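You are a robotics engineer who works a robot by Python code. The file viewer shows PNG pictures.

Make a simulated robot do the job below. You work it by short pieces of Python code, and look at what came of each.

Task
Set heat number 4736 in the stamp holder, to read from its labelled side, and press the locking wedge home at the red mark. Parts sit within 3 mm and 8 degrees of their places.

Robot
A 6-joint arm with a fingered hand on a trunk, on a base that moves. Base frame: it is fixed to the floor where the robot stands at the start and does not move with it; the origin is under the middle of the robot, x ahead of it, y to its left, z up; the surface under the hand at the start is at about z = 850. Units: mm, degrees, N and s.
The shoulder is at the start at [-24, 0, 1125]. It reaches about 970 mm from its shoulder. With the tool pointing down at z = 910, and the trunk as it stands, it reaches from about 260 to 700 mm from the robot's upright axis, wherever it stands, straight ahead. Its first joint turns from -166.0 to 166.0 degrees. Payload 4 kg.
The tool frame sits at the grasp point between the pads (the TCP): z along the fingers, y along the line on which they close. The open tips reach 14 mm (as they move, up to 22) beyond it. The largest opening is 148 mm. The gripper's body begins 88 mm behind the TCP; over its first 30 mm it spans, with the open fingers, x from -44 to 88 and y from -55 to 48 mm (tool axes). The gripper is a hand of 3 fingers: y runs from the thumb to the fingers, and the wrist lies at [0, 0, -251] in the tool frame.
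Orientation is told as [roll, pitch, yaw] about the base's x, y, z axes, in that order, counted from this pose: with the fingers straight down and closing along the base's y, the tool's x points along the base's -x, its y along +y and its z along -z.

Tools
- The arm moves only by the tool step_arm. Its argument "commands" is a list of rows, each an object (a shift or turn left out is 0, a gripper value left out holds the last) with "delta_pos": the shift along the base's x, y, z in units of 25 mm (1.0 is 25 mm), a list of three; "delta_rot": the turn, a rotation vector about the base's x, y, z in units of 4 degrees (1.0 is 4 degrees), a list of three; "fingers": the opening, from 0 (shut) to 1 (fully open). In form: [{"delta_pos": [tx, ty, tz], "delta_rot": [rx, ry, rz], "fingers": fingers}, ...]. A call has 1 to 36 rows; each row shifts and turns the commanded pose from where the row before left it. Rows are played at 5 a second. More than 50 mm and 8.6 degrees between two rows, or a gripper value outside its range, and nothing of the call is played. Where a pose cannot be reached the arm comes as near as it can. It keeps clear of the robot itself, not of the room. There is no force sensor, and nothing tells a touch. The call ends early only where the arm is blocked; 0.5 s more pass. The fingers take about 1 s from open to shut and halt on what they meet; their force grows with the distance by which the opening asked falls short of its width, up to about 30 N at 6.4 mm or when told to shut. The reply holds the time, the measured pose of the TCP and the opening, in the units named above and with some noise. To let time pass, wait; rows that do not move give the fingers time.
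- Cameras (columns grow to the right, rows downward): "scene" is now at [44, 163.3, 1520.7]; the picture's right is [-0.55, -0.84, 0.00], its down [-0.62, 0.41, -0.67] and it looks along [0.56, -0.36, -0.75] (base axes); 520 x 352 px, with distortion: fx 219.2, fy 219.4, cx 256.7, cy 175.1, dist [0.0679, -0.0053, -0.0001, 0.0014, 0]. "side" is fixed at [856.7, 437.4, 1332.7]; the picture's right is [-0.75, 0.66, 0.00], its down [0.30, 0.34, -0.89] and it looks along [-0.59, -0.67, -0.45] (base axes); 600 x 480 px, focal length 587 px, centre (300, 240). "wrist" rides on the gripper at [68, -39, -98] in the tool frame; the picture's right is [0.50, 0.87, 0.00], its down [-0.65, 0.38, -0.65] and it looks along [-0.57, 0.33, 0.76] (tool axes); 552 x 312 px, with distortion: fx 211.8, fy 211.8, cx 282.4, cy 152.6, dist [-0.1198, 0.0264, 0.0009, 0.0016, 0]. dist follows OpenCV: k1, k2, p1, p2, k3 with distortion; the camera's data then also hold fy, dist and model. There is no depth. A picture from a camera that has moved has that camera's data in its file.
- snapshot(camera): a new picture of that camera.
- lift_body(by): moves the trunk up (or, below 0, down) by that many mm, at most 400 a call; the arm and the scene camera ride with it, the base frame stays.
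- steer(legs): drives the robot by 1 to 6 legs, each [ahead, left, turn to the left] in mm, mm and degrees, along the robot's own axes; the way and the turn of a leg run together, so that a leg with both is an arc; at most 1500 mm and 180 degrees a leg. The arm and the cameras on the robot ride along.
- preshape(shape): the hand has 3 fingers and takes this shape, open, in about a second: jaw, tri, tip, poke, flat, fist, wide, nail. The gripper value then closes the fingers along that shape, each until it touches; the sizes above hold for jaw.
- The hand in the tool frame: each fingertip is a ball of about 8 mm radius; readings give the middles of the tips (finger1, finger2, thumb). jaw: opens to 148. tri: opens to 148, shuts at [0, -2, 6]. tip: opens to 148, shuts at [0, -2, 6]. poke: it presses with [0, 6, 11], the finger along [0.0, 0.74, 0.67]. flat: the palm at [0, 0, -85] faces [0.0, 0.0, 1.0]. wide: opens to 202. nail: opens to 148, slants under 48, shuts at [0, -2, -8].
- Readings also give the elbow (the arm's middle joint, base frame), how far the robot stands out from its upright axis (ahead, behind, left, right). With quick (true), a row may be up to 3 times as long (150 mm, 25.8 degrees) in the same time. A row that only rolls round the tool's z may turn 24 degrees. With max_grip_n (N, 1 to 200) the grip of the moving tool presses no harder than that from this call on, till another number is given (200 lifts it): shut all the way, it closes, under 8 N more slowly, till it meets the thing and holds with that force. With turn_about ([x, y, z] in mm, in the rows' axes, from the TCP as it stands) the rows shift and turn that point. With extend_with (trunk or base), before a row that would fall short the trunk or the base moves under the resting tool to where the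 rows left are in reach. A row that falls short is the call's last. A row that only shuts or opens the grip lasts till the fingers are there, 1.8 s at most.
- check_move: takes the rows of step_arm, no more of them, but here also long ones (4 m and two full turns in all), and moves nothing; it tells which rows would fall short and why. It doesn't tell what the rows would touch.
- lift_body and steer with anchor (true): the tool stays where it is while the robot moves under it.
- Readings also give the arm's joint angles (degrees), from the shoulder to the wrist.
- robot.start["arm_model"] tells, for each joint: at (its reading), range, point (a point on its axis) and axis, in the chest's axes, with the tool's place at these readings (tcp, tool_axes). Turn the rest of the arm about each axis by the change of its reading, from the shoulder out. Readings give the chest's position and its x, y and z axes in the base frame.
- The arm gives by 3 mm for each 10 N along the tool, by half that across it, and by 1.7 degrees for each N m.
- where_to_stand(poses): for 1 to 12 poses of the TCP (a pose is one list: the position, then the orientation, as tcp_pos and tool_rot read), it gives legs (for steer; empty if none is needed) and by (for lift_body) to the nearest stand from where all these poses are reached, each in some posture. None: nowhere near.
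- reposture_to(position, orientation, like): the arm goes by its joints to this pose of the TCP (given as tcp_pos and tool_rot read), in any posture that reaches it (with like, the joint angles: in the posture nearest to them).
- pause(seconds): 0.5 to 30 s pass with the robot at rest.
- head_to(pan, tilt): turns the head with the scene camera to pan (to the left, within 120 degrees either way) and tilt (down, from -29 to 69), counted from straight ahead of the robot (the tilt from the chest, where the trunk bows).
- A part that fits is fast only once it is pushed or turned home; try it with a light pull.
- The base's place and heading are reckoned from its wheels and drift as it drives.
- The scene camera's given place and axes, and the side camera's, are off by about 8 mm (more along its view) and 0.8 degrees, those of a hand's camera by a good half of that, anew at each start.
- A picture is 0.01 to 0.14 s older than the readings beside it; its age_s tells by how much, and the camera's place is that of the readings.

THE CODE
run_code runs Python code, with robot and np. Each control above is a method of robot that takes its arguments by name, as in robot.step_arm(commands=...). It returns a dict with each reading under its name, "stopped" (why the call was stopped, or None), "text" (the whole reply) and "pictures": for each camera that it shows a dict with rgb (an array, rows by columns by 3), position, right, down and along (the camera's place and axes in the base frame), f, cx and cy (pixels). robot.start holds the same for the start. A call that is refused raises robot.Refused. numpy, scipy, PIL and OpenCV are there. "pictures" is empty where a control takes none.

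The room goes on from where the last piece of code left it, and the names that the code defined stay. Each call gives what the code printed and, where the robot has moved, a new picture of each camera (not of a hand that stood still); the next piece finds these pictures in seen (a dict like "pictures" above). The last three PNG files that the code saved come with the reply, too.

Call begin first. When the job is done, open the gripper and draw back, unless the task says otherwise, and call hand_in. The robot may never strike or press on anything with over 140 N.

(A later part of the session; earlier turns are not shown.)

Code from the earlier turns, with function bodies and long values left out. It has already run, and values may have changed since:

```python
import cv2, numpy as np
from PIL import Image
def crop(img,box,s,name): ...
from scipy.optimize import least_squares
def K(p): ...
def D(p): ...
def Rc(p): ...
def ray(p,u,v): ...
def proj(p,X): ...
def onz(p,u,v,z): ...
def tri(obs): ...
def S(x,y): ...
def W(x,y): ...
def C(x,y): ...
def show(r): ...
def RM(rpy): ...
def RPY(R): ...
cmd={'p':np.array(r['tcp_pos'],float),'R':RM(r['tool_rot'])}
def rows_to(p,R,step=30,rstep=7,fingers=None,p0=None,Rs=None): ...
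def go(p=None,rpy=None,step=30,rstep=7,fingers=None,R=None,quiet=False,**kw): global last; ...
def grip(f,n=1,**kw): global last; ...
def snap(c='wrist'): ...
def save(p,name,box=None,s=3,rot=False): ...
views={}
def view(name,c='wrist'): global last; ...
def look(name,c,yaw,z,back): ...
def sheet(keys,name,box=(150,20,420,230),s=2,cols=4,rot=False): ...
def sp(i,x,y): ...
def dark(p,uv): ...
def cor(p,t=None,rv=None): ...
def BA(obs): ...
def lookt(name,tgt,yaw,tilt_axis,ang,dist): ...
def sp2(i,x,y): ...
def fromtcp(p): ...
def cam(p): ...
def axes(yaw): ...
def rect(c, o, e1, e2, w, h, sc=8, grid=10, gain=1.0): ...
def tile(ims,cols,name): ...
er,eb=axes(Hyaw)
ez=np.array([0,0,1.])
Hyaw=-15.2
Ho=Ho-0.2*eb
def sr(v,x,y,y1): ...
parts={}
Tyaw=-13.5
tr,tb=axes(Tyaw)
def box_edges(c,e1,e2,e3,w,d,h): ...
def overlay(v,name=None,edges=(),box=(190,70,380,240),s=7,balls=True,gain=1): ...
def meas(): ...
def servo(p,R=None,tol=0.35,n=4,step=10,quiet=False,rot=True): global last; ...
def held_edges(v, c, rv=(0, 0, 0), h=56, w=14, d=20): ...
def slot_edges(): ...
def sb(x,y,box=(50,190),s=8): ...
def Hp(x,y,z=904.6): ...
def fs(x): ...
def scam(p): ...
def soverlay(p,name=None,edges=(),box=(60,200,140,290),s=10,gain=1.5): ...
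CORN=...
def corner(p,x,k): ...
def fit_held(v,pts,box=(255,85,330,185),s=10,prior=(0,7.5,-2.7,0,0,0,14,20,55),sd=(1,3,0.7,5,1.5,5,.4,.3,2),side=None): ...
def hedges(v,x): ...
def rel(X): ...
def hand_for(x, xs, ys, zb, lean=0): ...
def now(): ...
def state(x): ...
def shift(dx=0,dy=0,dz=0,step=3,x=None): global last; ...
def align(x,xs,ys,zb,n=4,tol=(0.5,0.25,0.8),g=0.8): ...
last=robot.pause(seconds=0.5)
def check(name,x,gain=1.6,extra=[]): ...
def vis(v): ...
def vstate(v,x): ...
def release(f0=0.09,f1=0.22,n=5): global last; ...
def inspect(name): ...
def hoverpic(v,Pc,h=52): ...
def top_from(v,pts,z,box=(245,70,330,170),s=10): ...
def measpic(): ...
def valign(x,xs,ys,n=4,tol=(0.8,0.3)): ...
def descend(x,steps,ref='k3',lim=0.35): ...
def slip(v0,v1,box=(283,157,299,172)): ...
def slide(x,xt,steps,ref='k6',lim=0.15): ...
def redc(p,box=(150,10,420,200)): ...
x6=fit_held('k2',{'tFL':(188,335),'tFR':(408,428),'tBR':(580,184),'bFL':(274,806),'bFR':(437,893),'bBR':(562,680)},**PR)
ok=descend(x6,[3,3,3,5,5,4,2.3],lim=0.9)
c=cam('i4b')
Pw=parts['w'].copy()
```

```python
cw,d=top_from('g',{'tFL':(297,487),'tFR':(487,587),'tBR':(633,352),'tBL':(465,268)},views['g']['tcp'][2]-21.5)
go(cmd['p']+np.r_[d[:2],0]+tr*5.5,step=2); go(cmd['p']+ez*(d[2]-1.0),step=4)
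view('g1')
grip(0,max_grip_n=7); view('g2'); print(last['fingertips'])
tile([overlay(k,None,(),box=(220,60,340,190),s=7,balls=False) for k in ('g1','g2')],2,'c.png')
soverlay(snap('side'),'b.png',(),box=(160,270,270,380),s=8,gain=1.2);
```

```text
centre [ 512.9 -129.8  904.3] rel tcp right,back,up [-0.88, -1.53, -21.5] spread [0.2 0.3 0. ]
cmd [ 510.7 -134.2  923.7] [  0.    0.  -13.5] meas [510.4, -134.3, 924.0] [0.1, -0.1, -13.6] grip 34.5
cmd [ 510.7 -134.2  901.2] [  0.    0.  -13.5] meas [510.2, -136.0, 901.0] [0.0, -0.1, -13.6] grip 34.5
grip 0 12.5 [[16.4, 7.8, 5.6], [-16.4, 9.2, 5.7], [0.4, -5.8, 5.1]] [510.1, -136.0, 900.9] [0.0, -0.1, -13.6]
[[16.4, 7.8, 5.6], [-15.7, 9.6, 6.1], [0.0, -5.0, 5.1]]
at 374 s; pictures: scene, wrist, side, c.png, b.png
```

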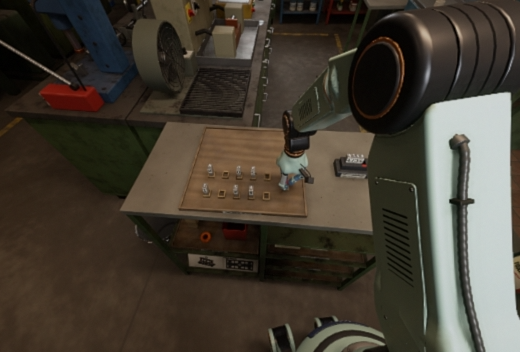

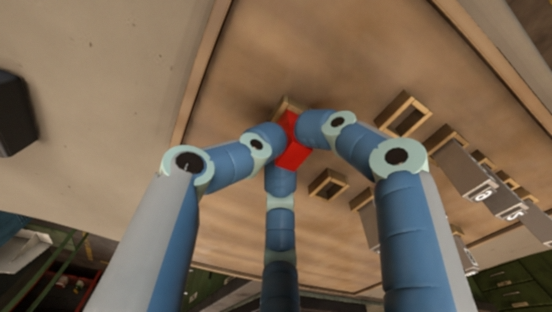

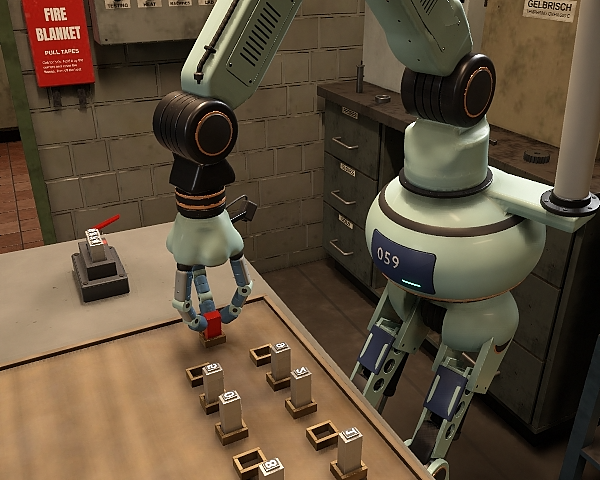

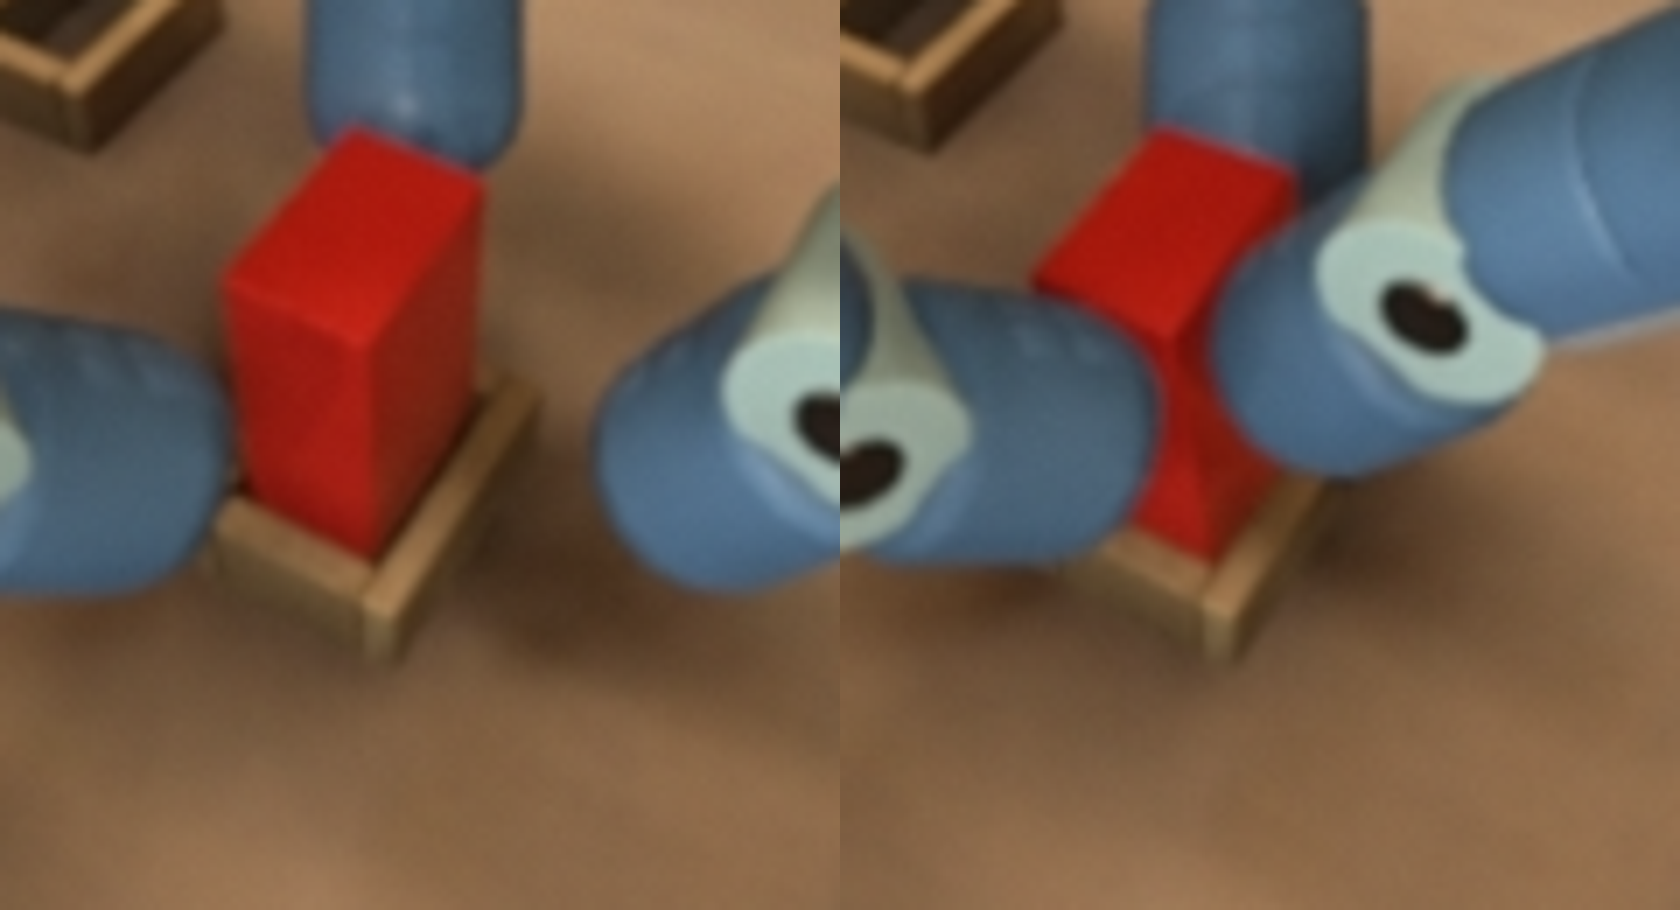

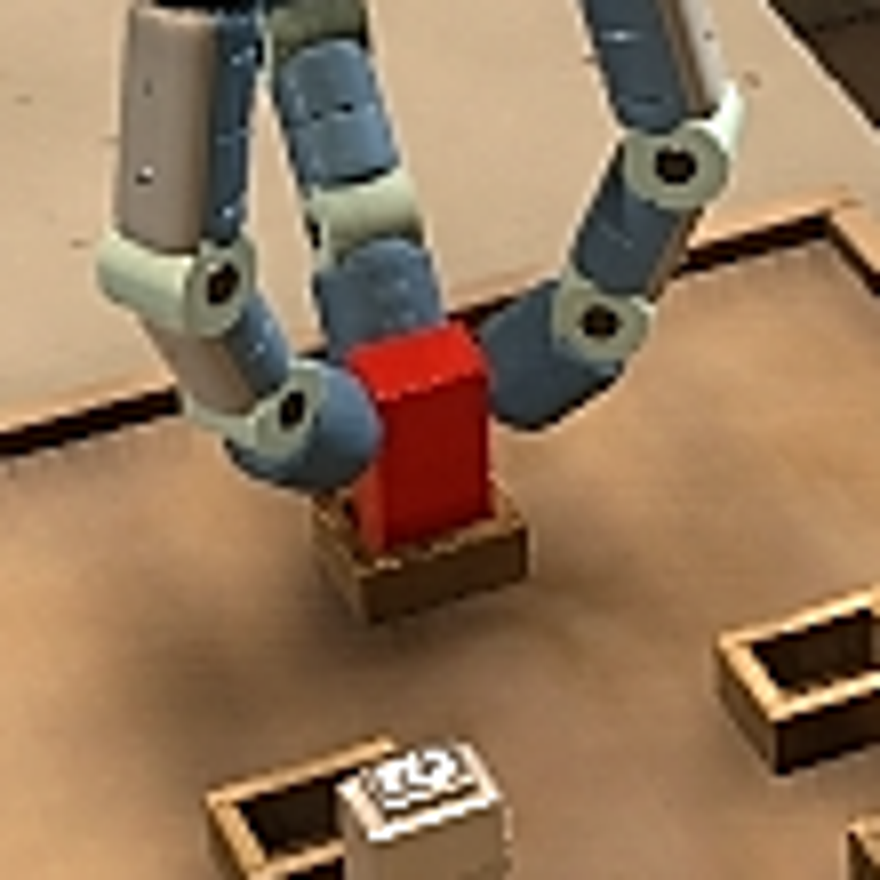

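```python
go(cmd['p']+ez*20,step=4); go(cmd['p']+ez*40,step=10)
view('k0'); views['k0s']=snap('side'); print(last['fingertips'])
go([500,-290,985],[0,0,Hyaw],step=20)
view('k1'); views['k1s']=snap('side'); print(last['fingertips'])
tile([overlay(k,None,(),box=(255,85,330,185),s=10,balls=False,gain=1.2) for k in ('k0','k1')],2,'a.png')
tile([soverlay(views['k0s'],None,(),box=(175,250,245,330),gain=1.2),soverlay(views['k1s'],None,(),box=(125,205,195,285),gain=1.2)],2,'b.png')
```

```text
cmd [ 510.7 -134.2  921.2] [  0.    0.  -13.5] meas [509.7, -135.6, 920.7] [0.0, -0.2, -13.6] grip 9.7
cmd [ 510.7 -134.2  961.2] [  0.    0.  -13.5] meas [511.4, -135.2, 962.1] [0.0, -0.1, -13.6] grip 9.6
[[16.4, 7.8, 5.6], [-15.5, 8.0, 4.9], [0.0, -5.0, 5.1]]
cmd [ 500. -290.  985.] [  0.    0.  -15.2] meas [497.9, -291.7, 985.8] [0.0, 0.0, -15.1] grip 9.6
[[16.4, 7.8, 5.6], [-16.1, 6.5, 5.3], [0.0, -5.0, 5.1]]
at 380 s; pictures: scene, wrist, side, a.png, b.png
```

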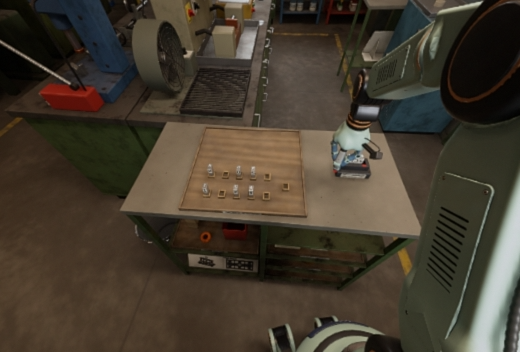

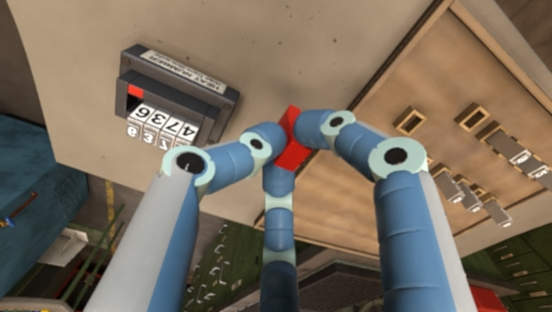

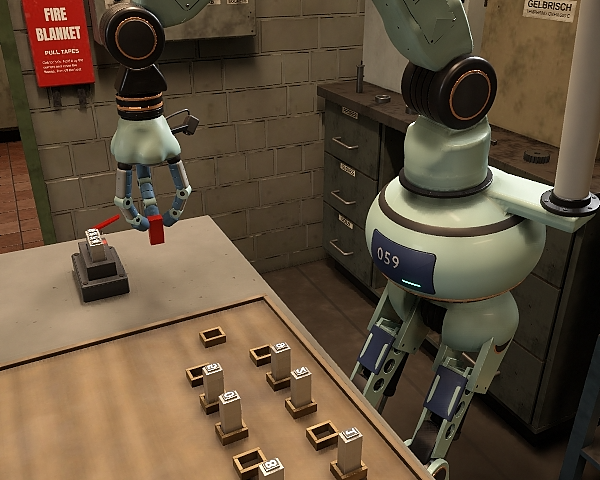

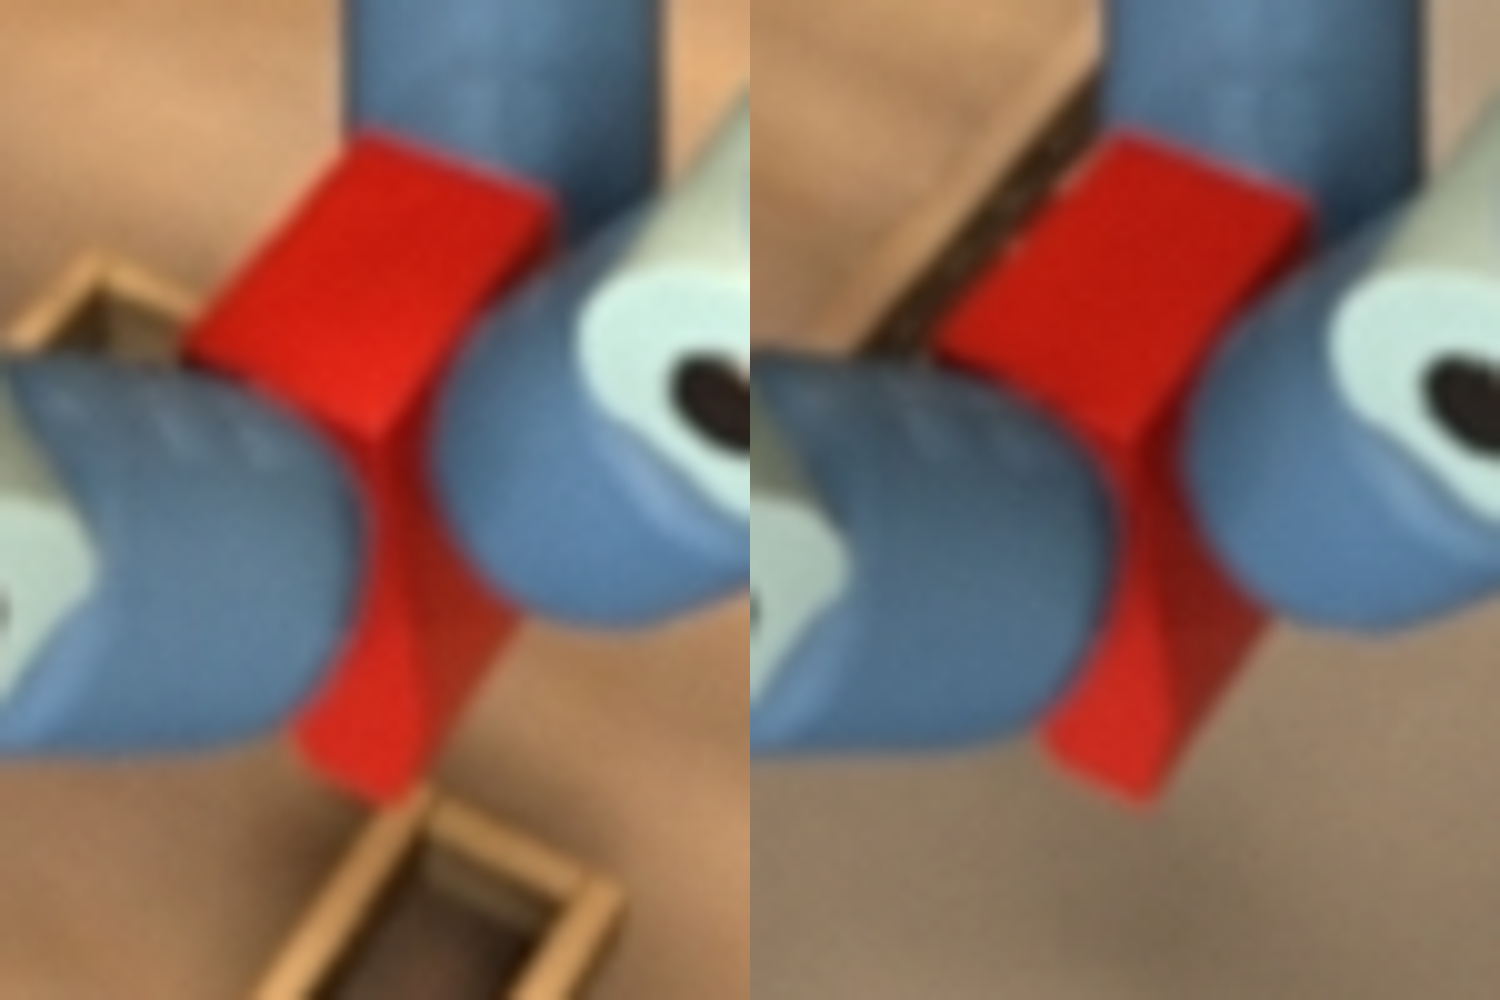

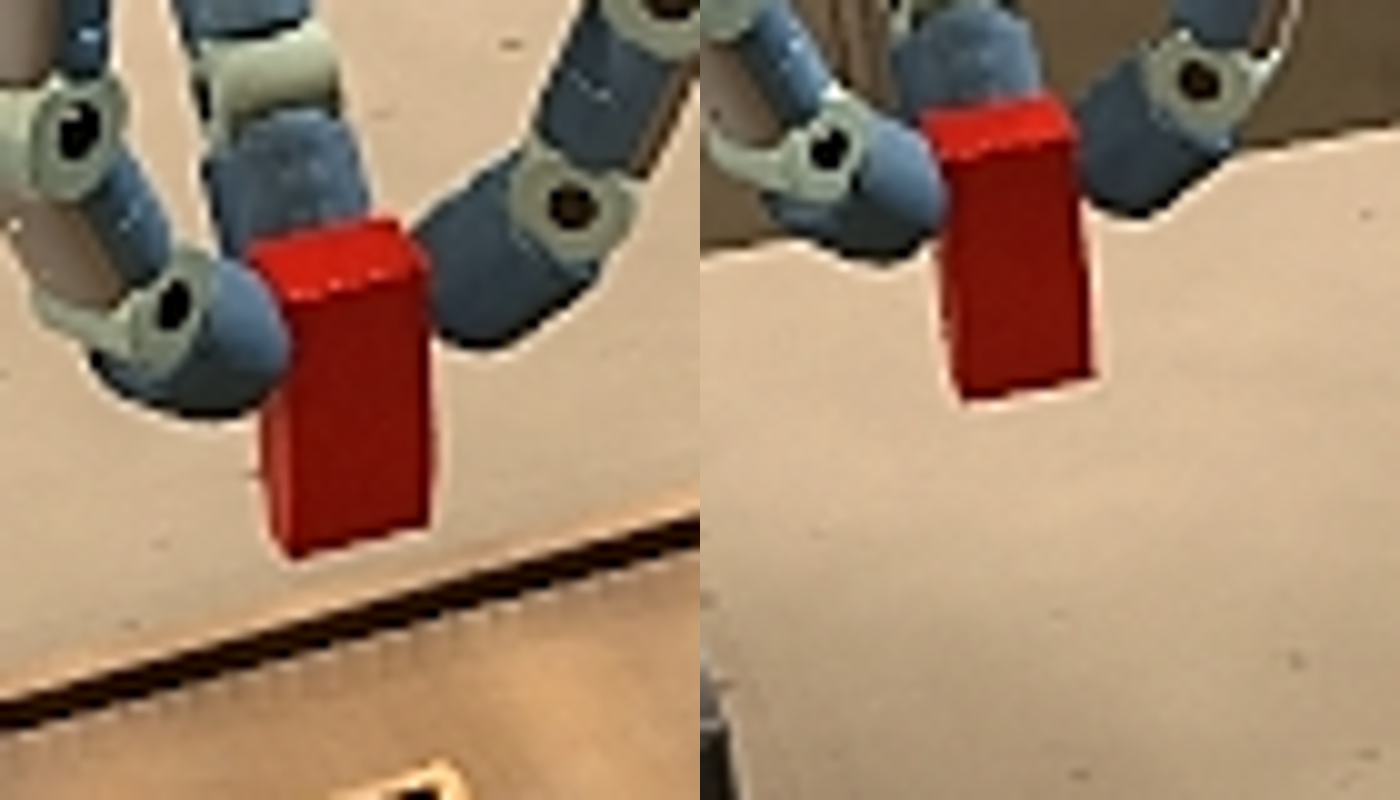

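```python
go([560,-40,1010],[0,0,-120],step=25,rstep=6)
view('k9'); views['k9s']=snap('side'); print(last['fingertips'])
uv=proj(scam(views['k9s']),views['k9']['tcp']-ez*15)[0].round().astype(int); bx=(uv[0]-35,uv[1]-40,uv[0]+35,uv[1]+40); print(bx)
vert=[(views['k9']['tcp']+dd,views['k9']['tcp']+dd-ez*45) for dd in (np.zeros(3),)]
tile([soverlay(views['k9s'],None,(),box=bx,gain=1.3),soverlay(views['k9s'],None,vert,box=bx,gain=1.3)],2,'b.png')
overlay('k9','a.png',(),box=(255,85,330,185),s=10,balls=False,gain=1.2);
```

```text
cmd [ 560.  -40. 1010.] [   0.    0. -120.] meas [561.0, -40.3, 1012.3] [-0.3, 0.1, -120.3] grip 9.6
[[16.7, 6.6, 4.6], [-16.1, 6.5, 5.3], [0.0, -5.0, 5.1]]
(np.int64(179), np.int64(252), np.int64(249), np.int64(332))
at 384 s; pictures: scene, wrist, side, b.png, a.png
```

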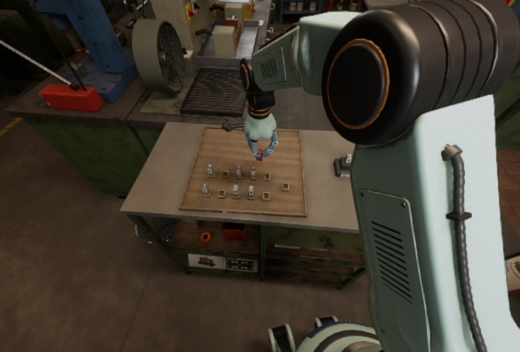

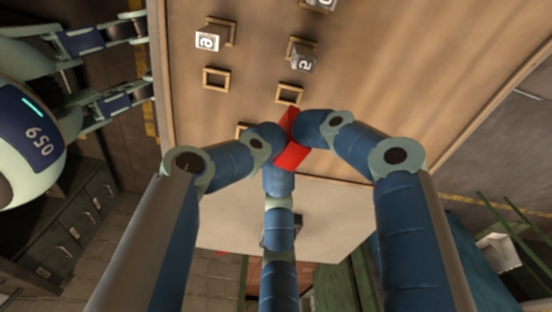

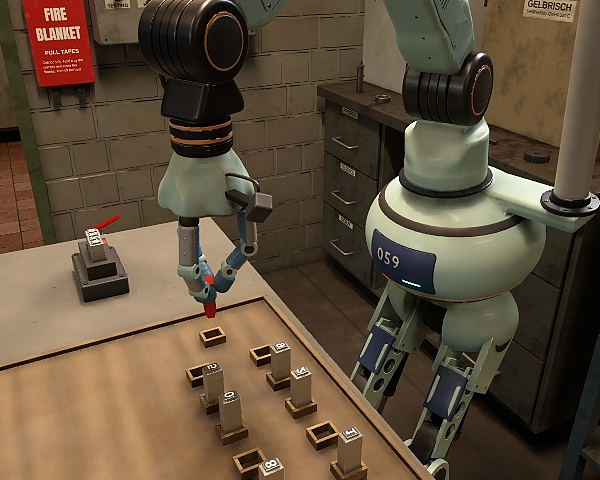

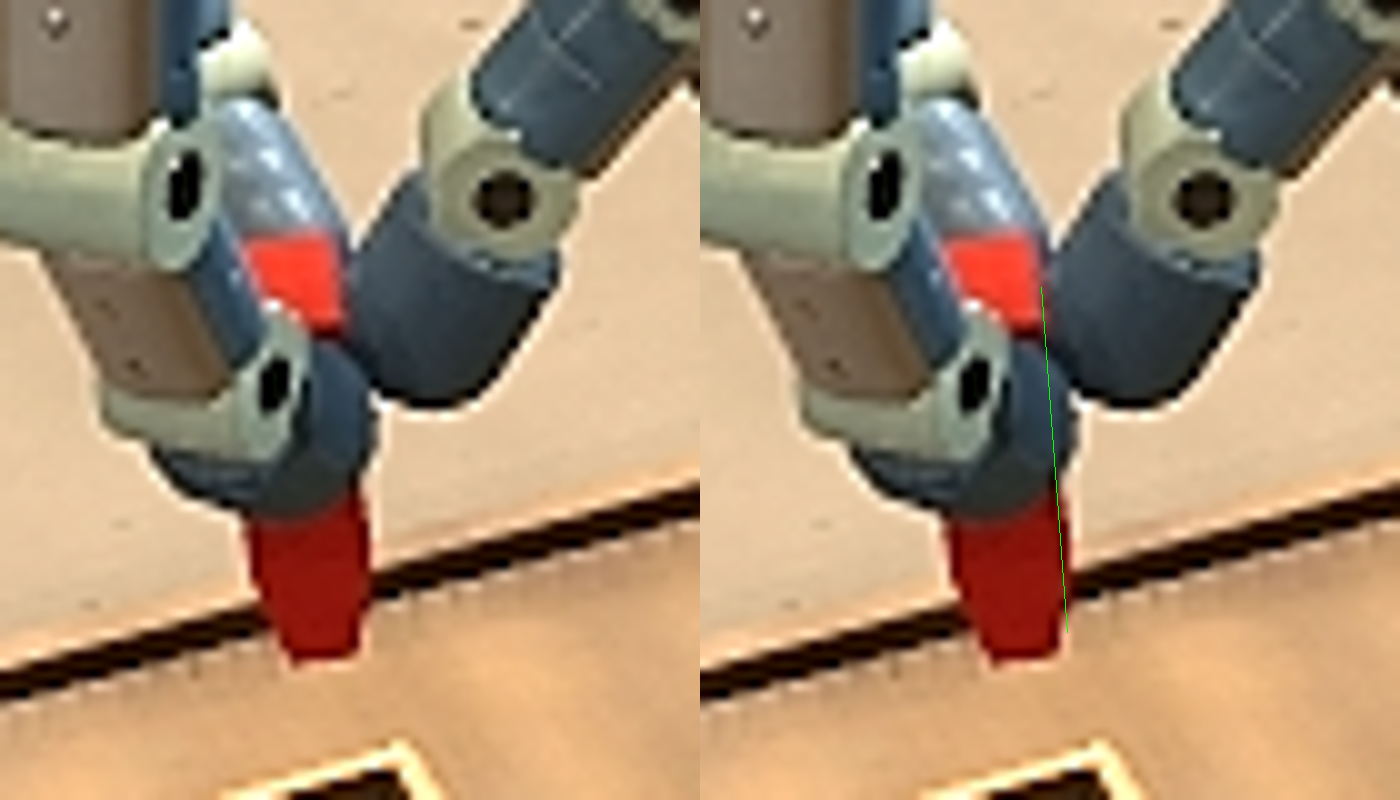

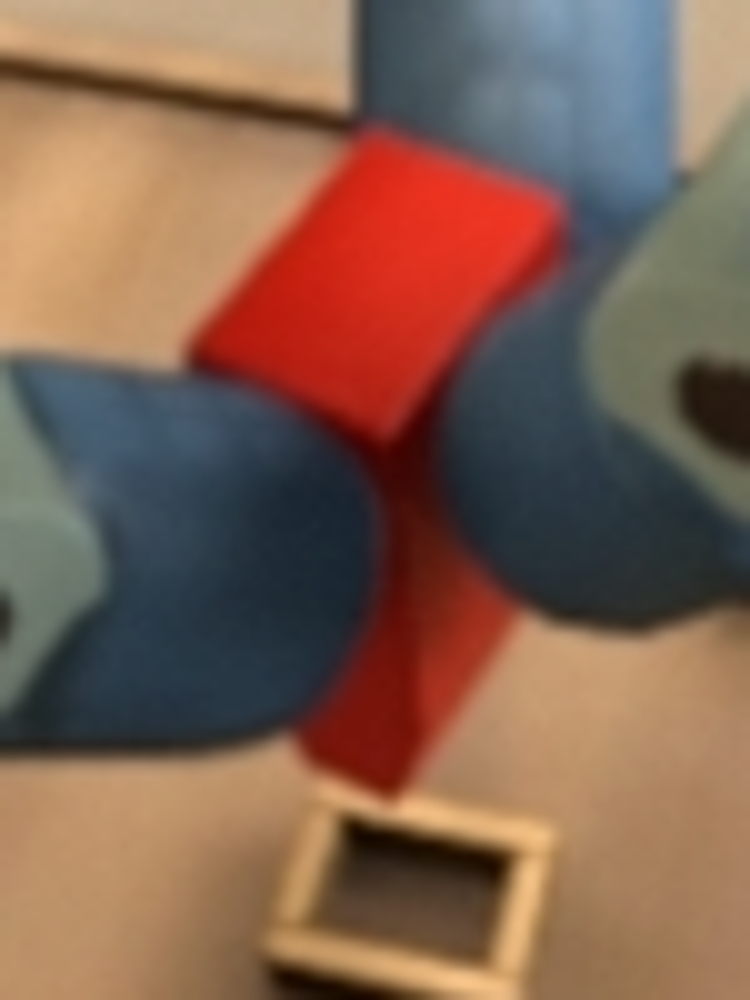

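```python
def wpt(p,x,k):
    if k[0]=='m': sx,sy,_=CORN['t'+k[1:]]; return corner(p,x,(sx,sy,1-x[9]/x[8]))
    if k[0]=='b': sx,sy,_=CORN[k]; return corner(p,x,(sx*x[10]/x[6],sy,1))
    return corner(p,x,k)
def fit_wedge(v,pts,side=None,sbox=None,prior=(0,8.5,-1,0,0,0,13.6,20,42.5,12,8),sd=(.6,3,1,5,1.5,5,.3,.3,2,3,2),box=(255,85,330,185)):
    p=views[v]; c=cam(p); prior=np.array(prior,float); sd=np.array(sd,float)
    uv={k:np.array([box[2]-(x+.5)/10-.5,box[3]-(y+.5)/10-.5]) for k,(x,y) in pts.items()}
    def f(x):
        r=[(proj(c,wpt(p,x,k))[0]-u)/0.4 for k,u in uv.items()]
        if side: r+=[(proj(scam(views[v+'s']),wpt(p,x,k))[0]+x[11:13]-sb(*u,box=sbox,s=10))/0.4 for k,u in side.items()]
        return np.concatenate(r+[(x[:11]-prior)/sd,x[11:]/2])
    q=least_squares(f,np.r_[prior,0,0]); print('pose',np.round(q.x,2).tolist(),'res',np.round(q.fun[:-13]*.4,1).tolist()); return q.x[:11]
xw=fit_wedge('k9',{'tBL':(375,125),'tBR':(572,203),'tFL':(187,353),'tFR':(386,450),'mFR':(422,725),'bFR':(396,805),'bFL':(300,762)},
 side={'tBR':(333,232),'tFR':(346,330),'mFR':(372,565),'mFL':(252,575),'bFR':(360,658),'bFL':(290,665)},sbox=bx[:2])
go([530,-280,1000],[0,0,Hyaw],step=25,rstep=6)
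p_,R_=hand_for(xw,29.5,0.3,48); go(p_,R=R_,step=15)
view('k2'); views['k2s']=snap('side'); print(last['fingertips'])
def wedges(v,x):
    p=views[v]; E=[('tFL','tFR'),('tFR','tBR'),('tBR','tBL'),('tBL','tFL'),('tFR','mFR'),('mFR','bFR'),('tFL','mFL'),('mFL','bFL'),('bFL','bFR'),('mFR','mBR'),('tBR','mBR')]
    return [(wpt(p,x,a),wpt(p,x,b_)) for a,b_ in E]
tile([overlay('k2',None,e,box=(255,85,330,185),s=10,balls=False,gain=1.3) for e in ((),wedges('k2',xw))],2,'a.png')
```

```text
pose [-0.04, 7.54, -0.67, 1.58, -1.17, 0.09, 13.29, 20.12, 42.58, 12.78, 7.68, 0.84, 0.0] res [-0.1, -0.2, 0.1, 0.1, 0.4, -0.1, -0.3, 0.4, 0.1, -0.5, 0.0, -0.1, -0.2, 0.4, 0.3, 0.3, 0.1, -0.0, 0.1, -0.6, -0.1, 0.0, -0.2, 0.0, -0.1, 0.2]
cmd [ 530. -280. 1000.] [  0.    0.  -15.2] meas [528.4, -281.8, 1000.4] [-0.3, 0.0, -15.4] grip 9.6
cmd [ 544.8 -430.3  994.3] [  1.6   1.2 -15.1] meas [544.9, -431.3, 993.9] [1.4, 0.9, -15.3] grip 9.8
[[16.7, 6.6, 4.6], [-14.7, 6.3, 4.8], [0.0, -5.0, 5.1]]
at 392 s; pictures: scene, wrist, side, a.png
```

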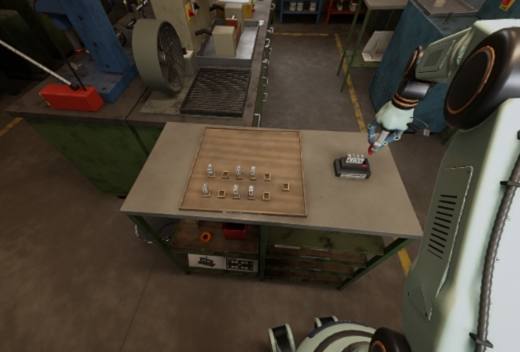

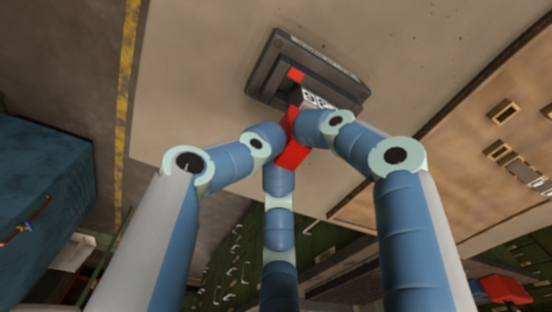

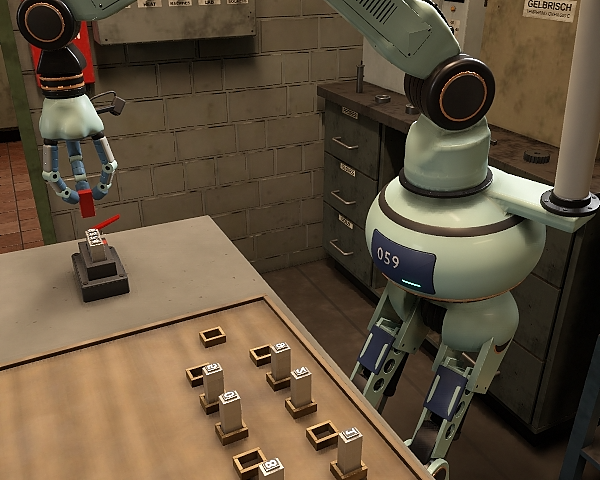

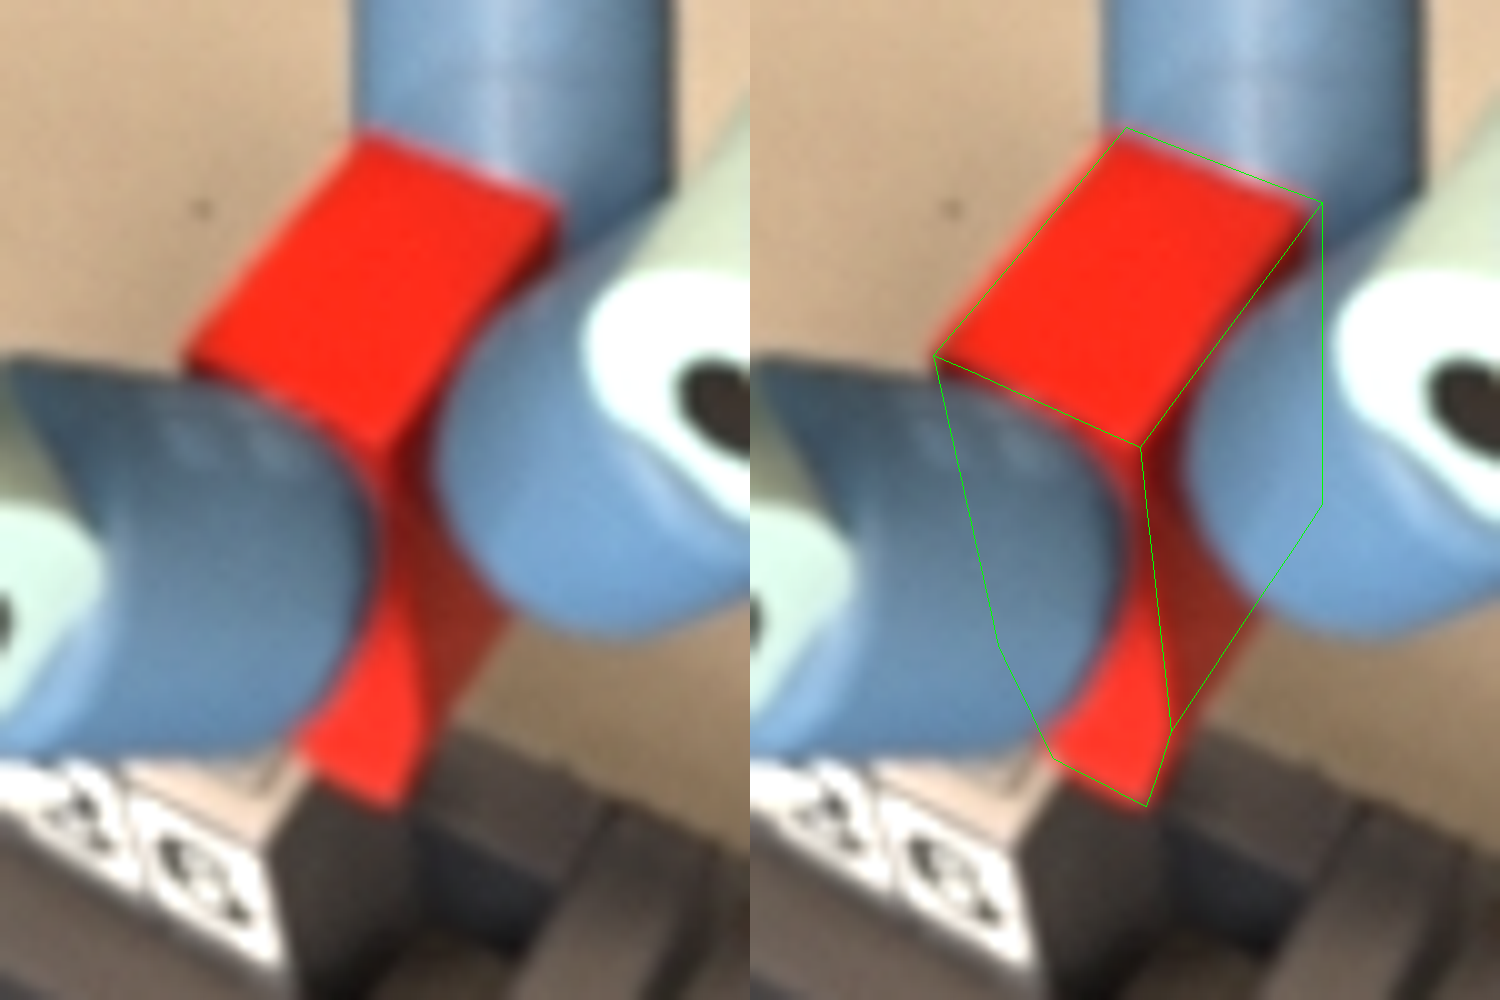

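```python
xw[1]+=0.3
vstate('k2',xw)
shift(dx=-0.7,dz=-20,step=4); view('k'); vstate('k',xw)
shift(dz=-15,step=3); view('k'); vstate('k',xw)
shift(dz=-8,step=2); view('k'); vstate('k',xw)
def wcheck(name):
    view(name); views[name+'s']=snap('side')
    tile([overlay(name,None,e,box=(255,70,340,180),s=10,balls=False,gain=1.5) for e in ((),wedges(name,xw)+slot_edges())],2,'a.png')
    soverlay(views[name+'s'],'b.png',(),box=(60,195,130,285))
wcheck('k3')
```

```text
k2 vis corr [-0.48, -0.48] foot [29.63, 0.34, 47.57] cmd [37.02, 0.26, 89.71] tcp vis [37.31, 0.08, 89.3]
k vis corr [0.84, 0.2] foot [30.32, -0.5, 28.57] cmd [36.32, 0.26, 69.71] tcp vis [38.0, -0.76, 70.3]
k vis corr [-0.51, 1.04] foot [29.05, 0.05, 12.97] cmd [36.32, 0.26, 54.71] tcp vis [36.73, -0.21, 54.7]
k vis corr [-0.52, 0.19] foot [29.39, -0.91, 5.27] cmd [36.32, 0.26, 46.71] tcp vis [37.07, -1.17, 47.0]
at 399 s; pictures: scene, wrist, side, a.png, b.png
```

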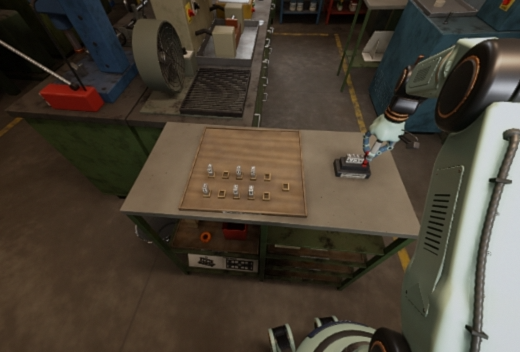

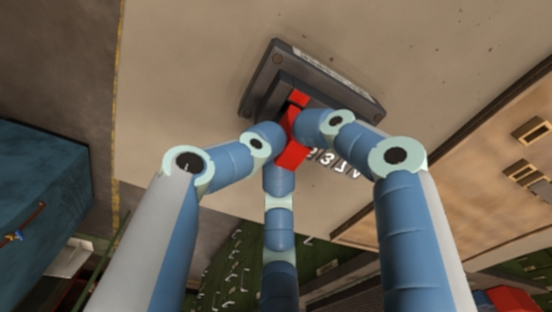

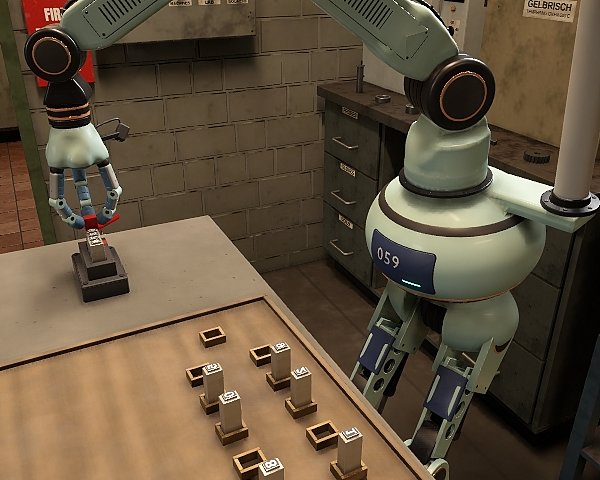

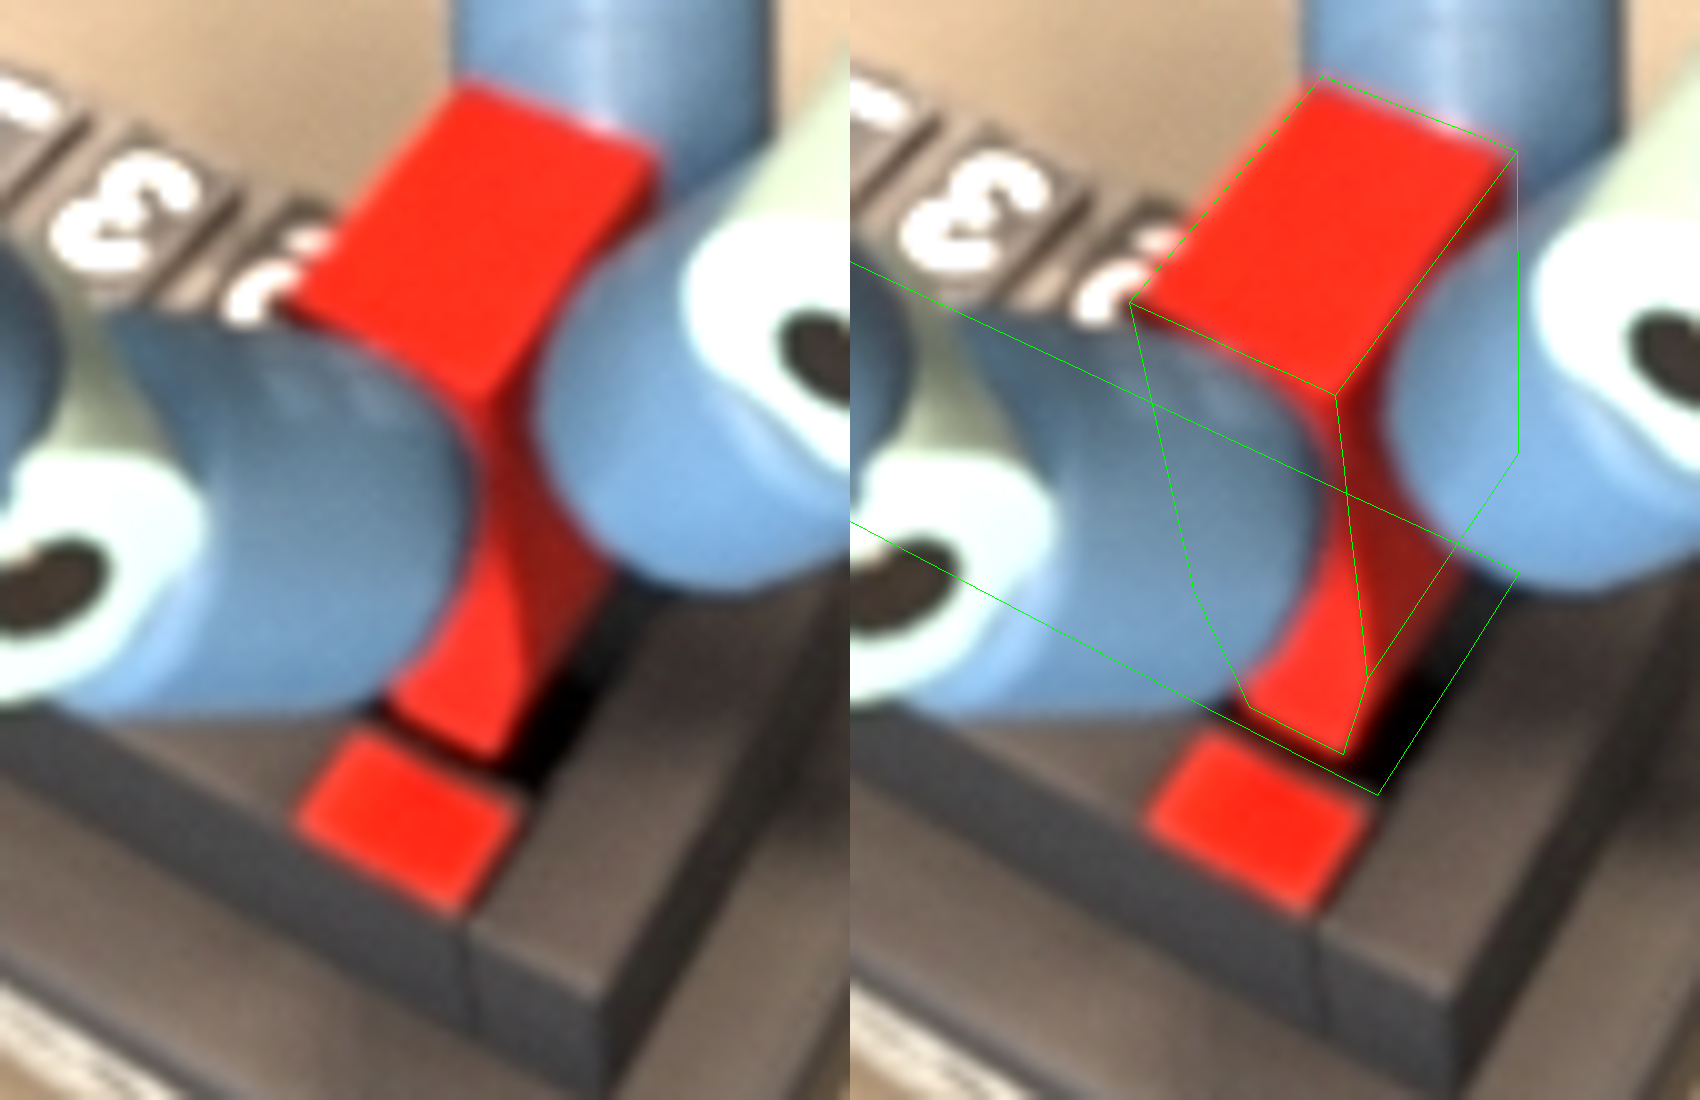

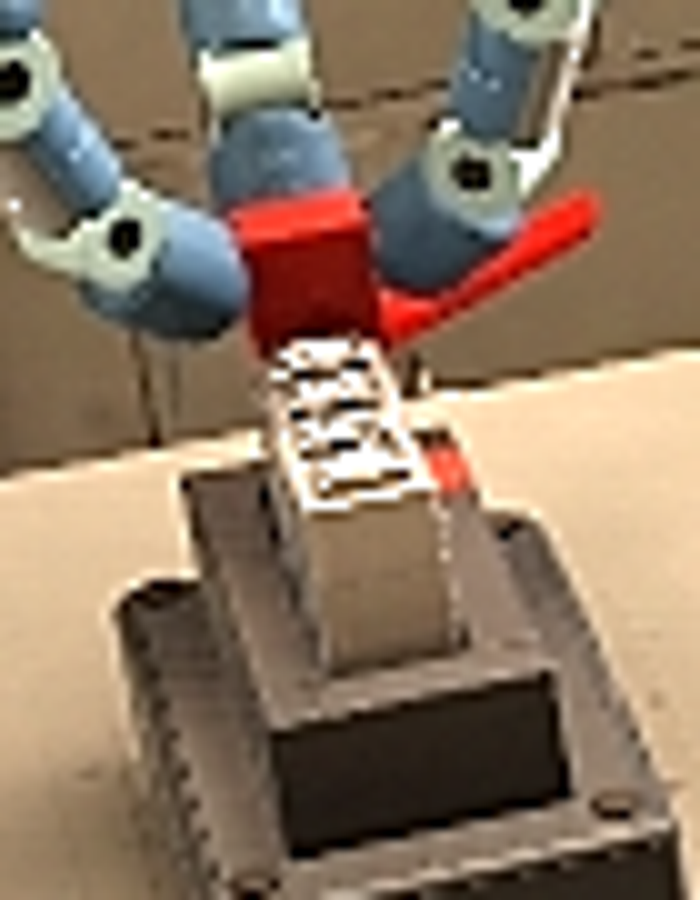

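```python
shift(dx=-0.7,dy=1.0,dz=-1,step=1); view('k'); vstate('k',xw)
shift(dz=-1.5,step=1); view('k'); vstate('k',xw)
wcheck('k3')
```

```text
k vis corr [-0.34, 1.12] foot [29.3, 0.26, 4.57] cmd [35.62, 1.26, 45.71] tcp vis [36.98, -0.0, 46.3]
k vis corr [-1.07, 0.13] foot [29.74, -0.1, 3.97] cmd [35.62, 1.26, 44.21] tcp vis [37.42, -0.36, 45.7]
at 403 s; pictures: scene, wrist, side, a.png, b.png
```

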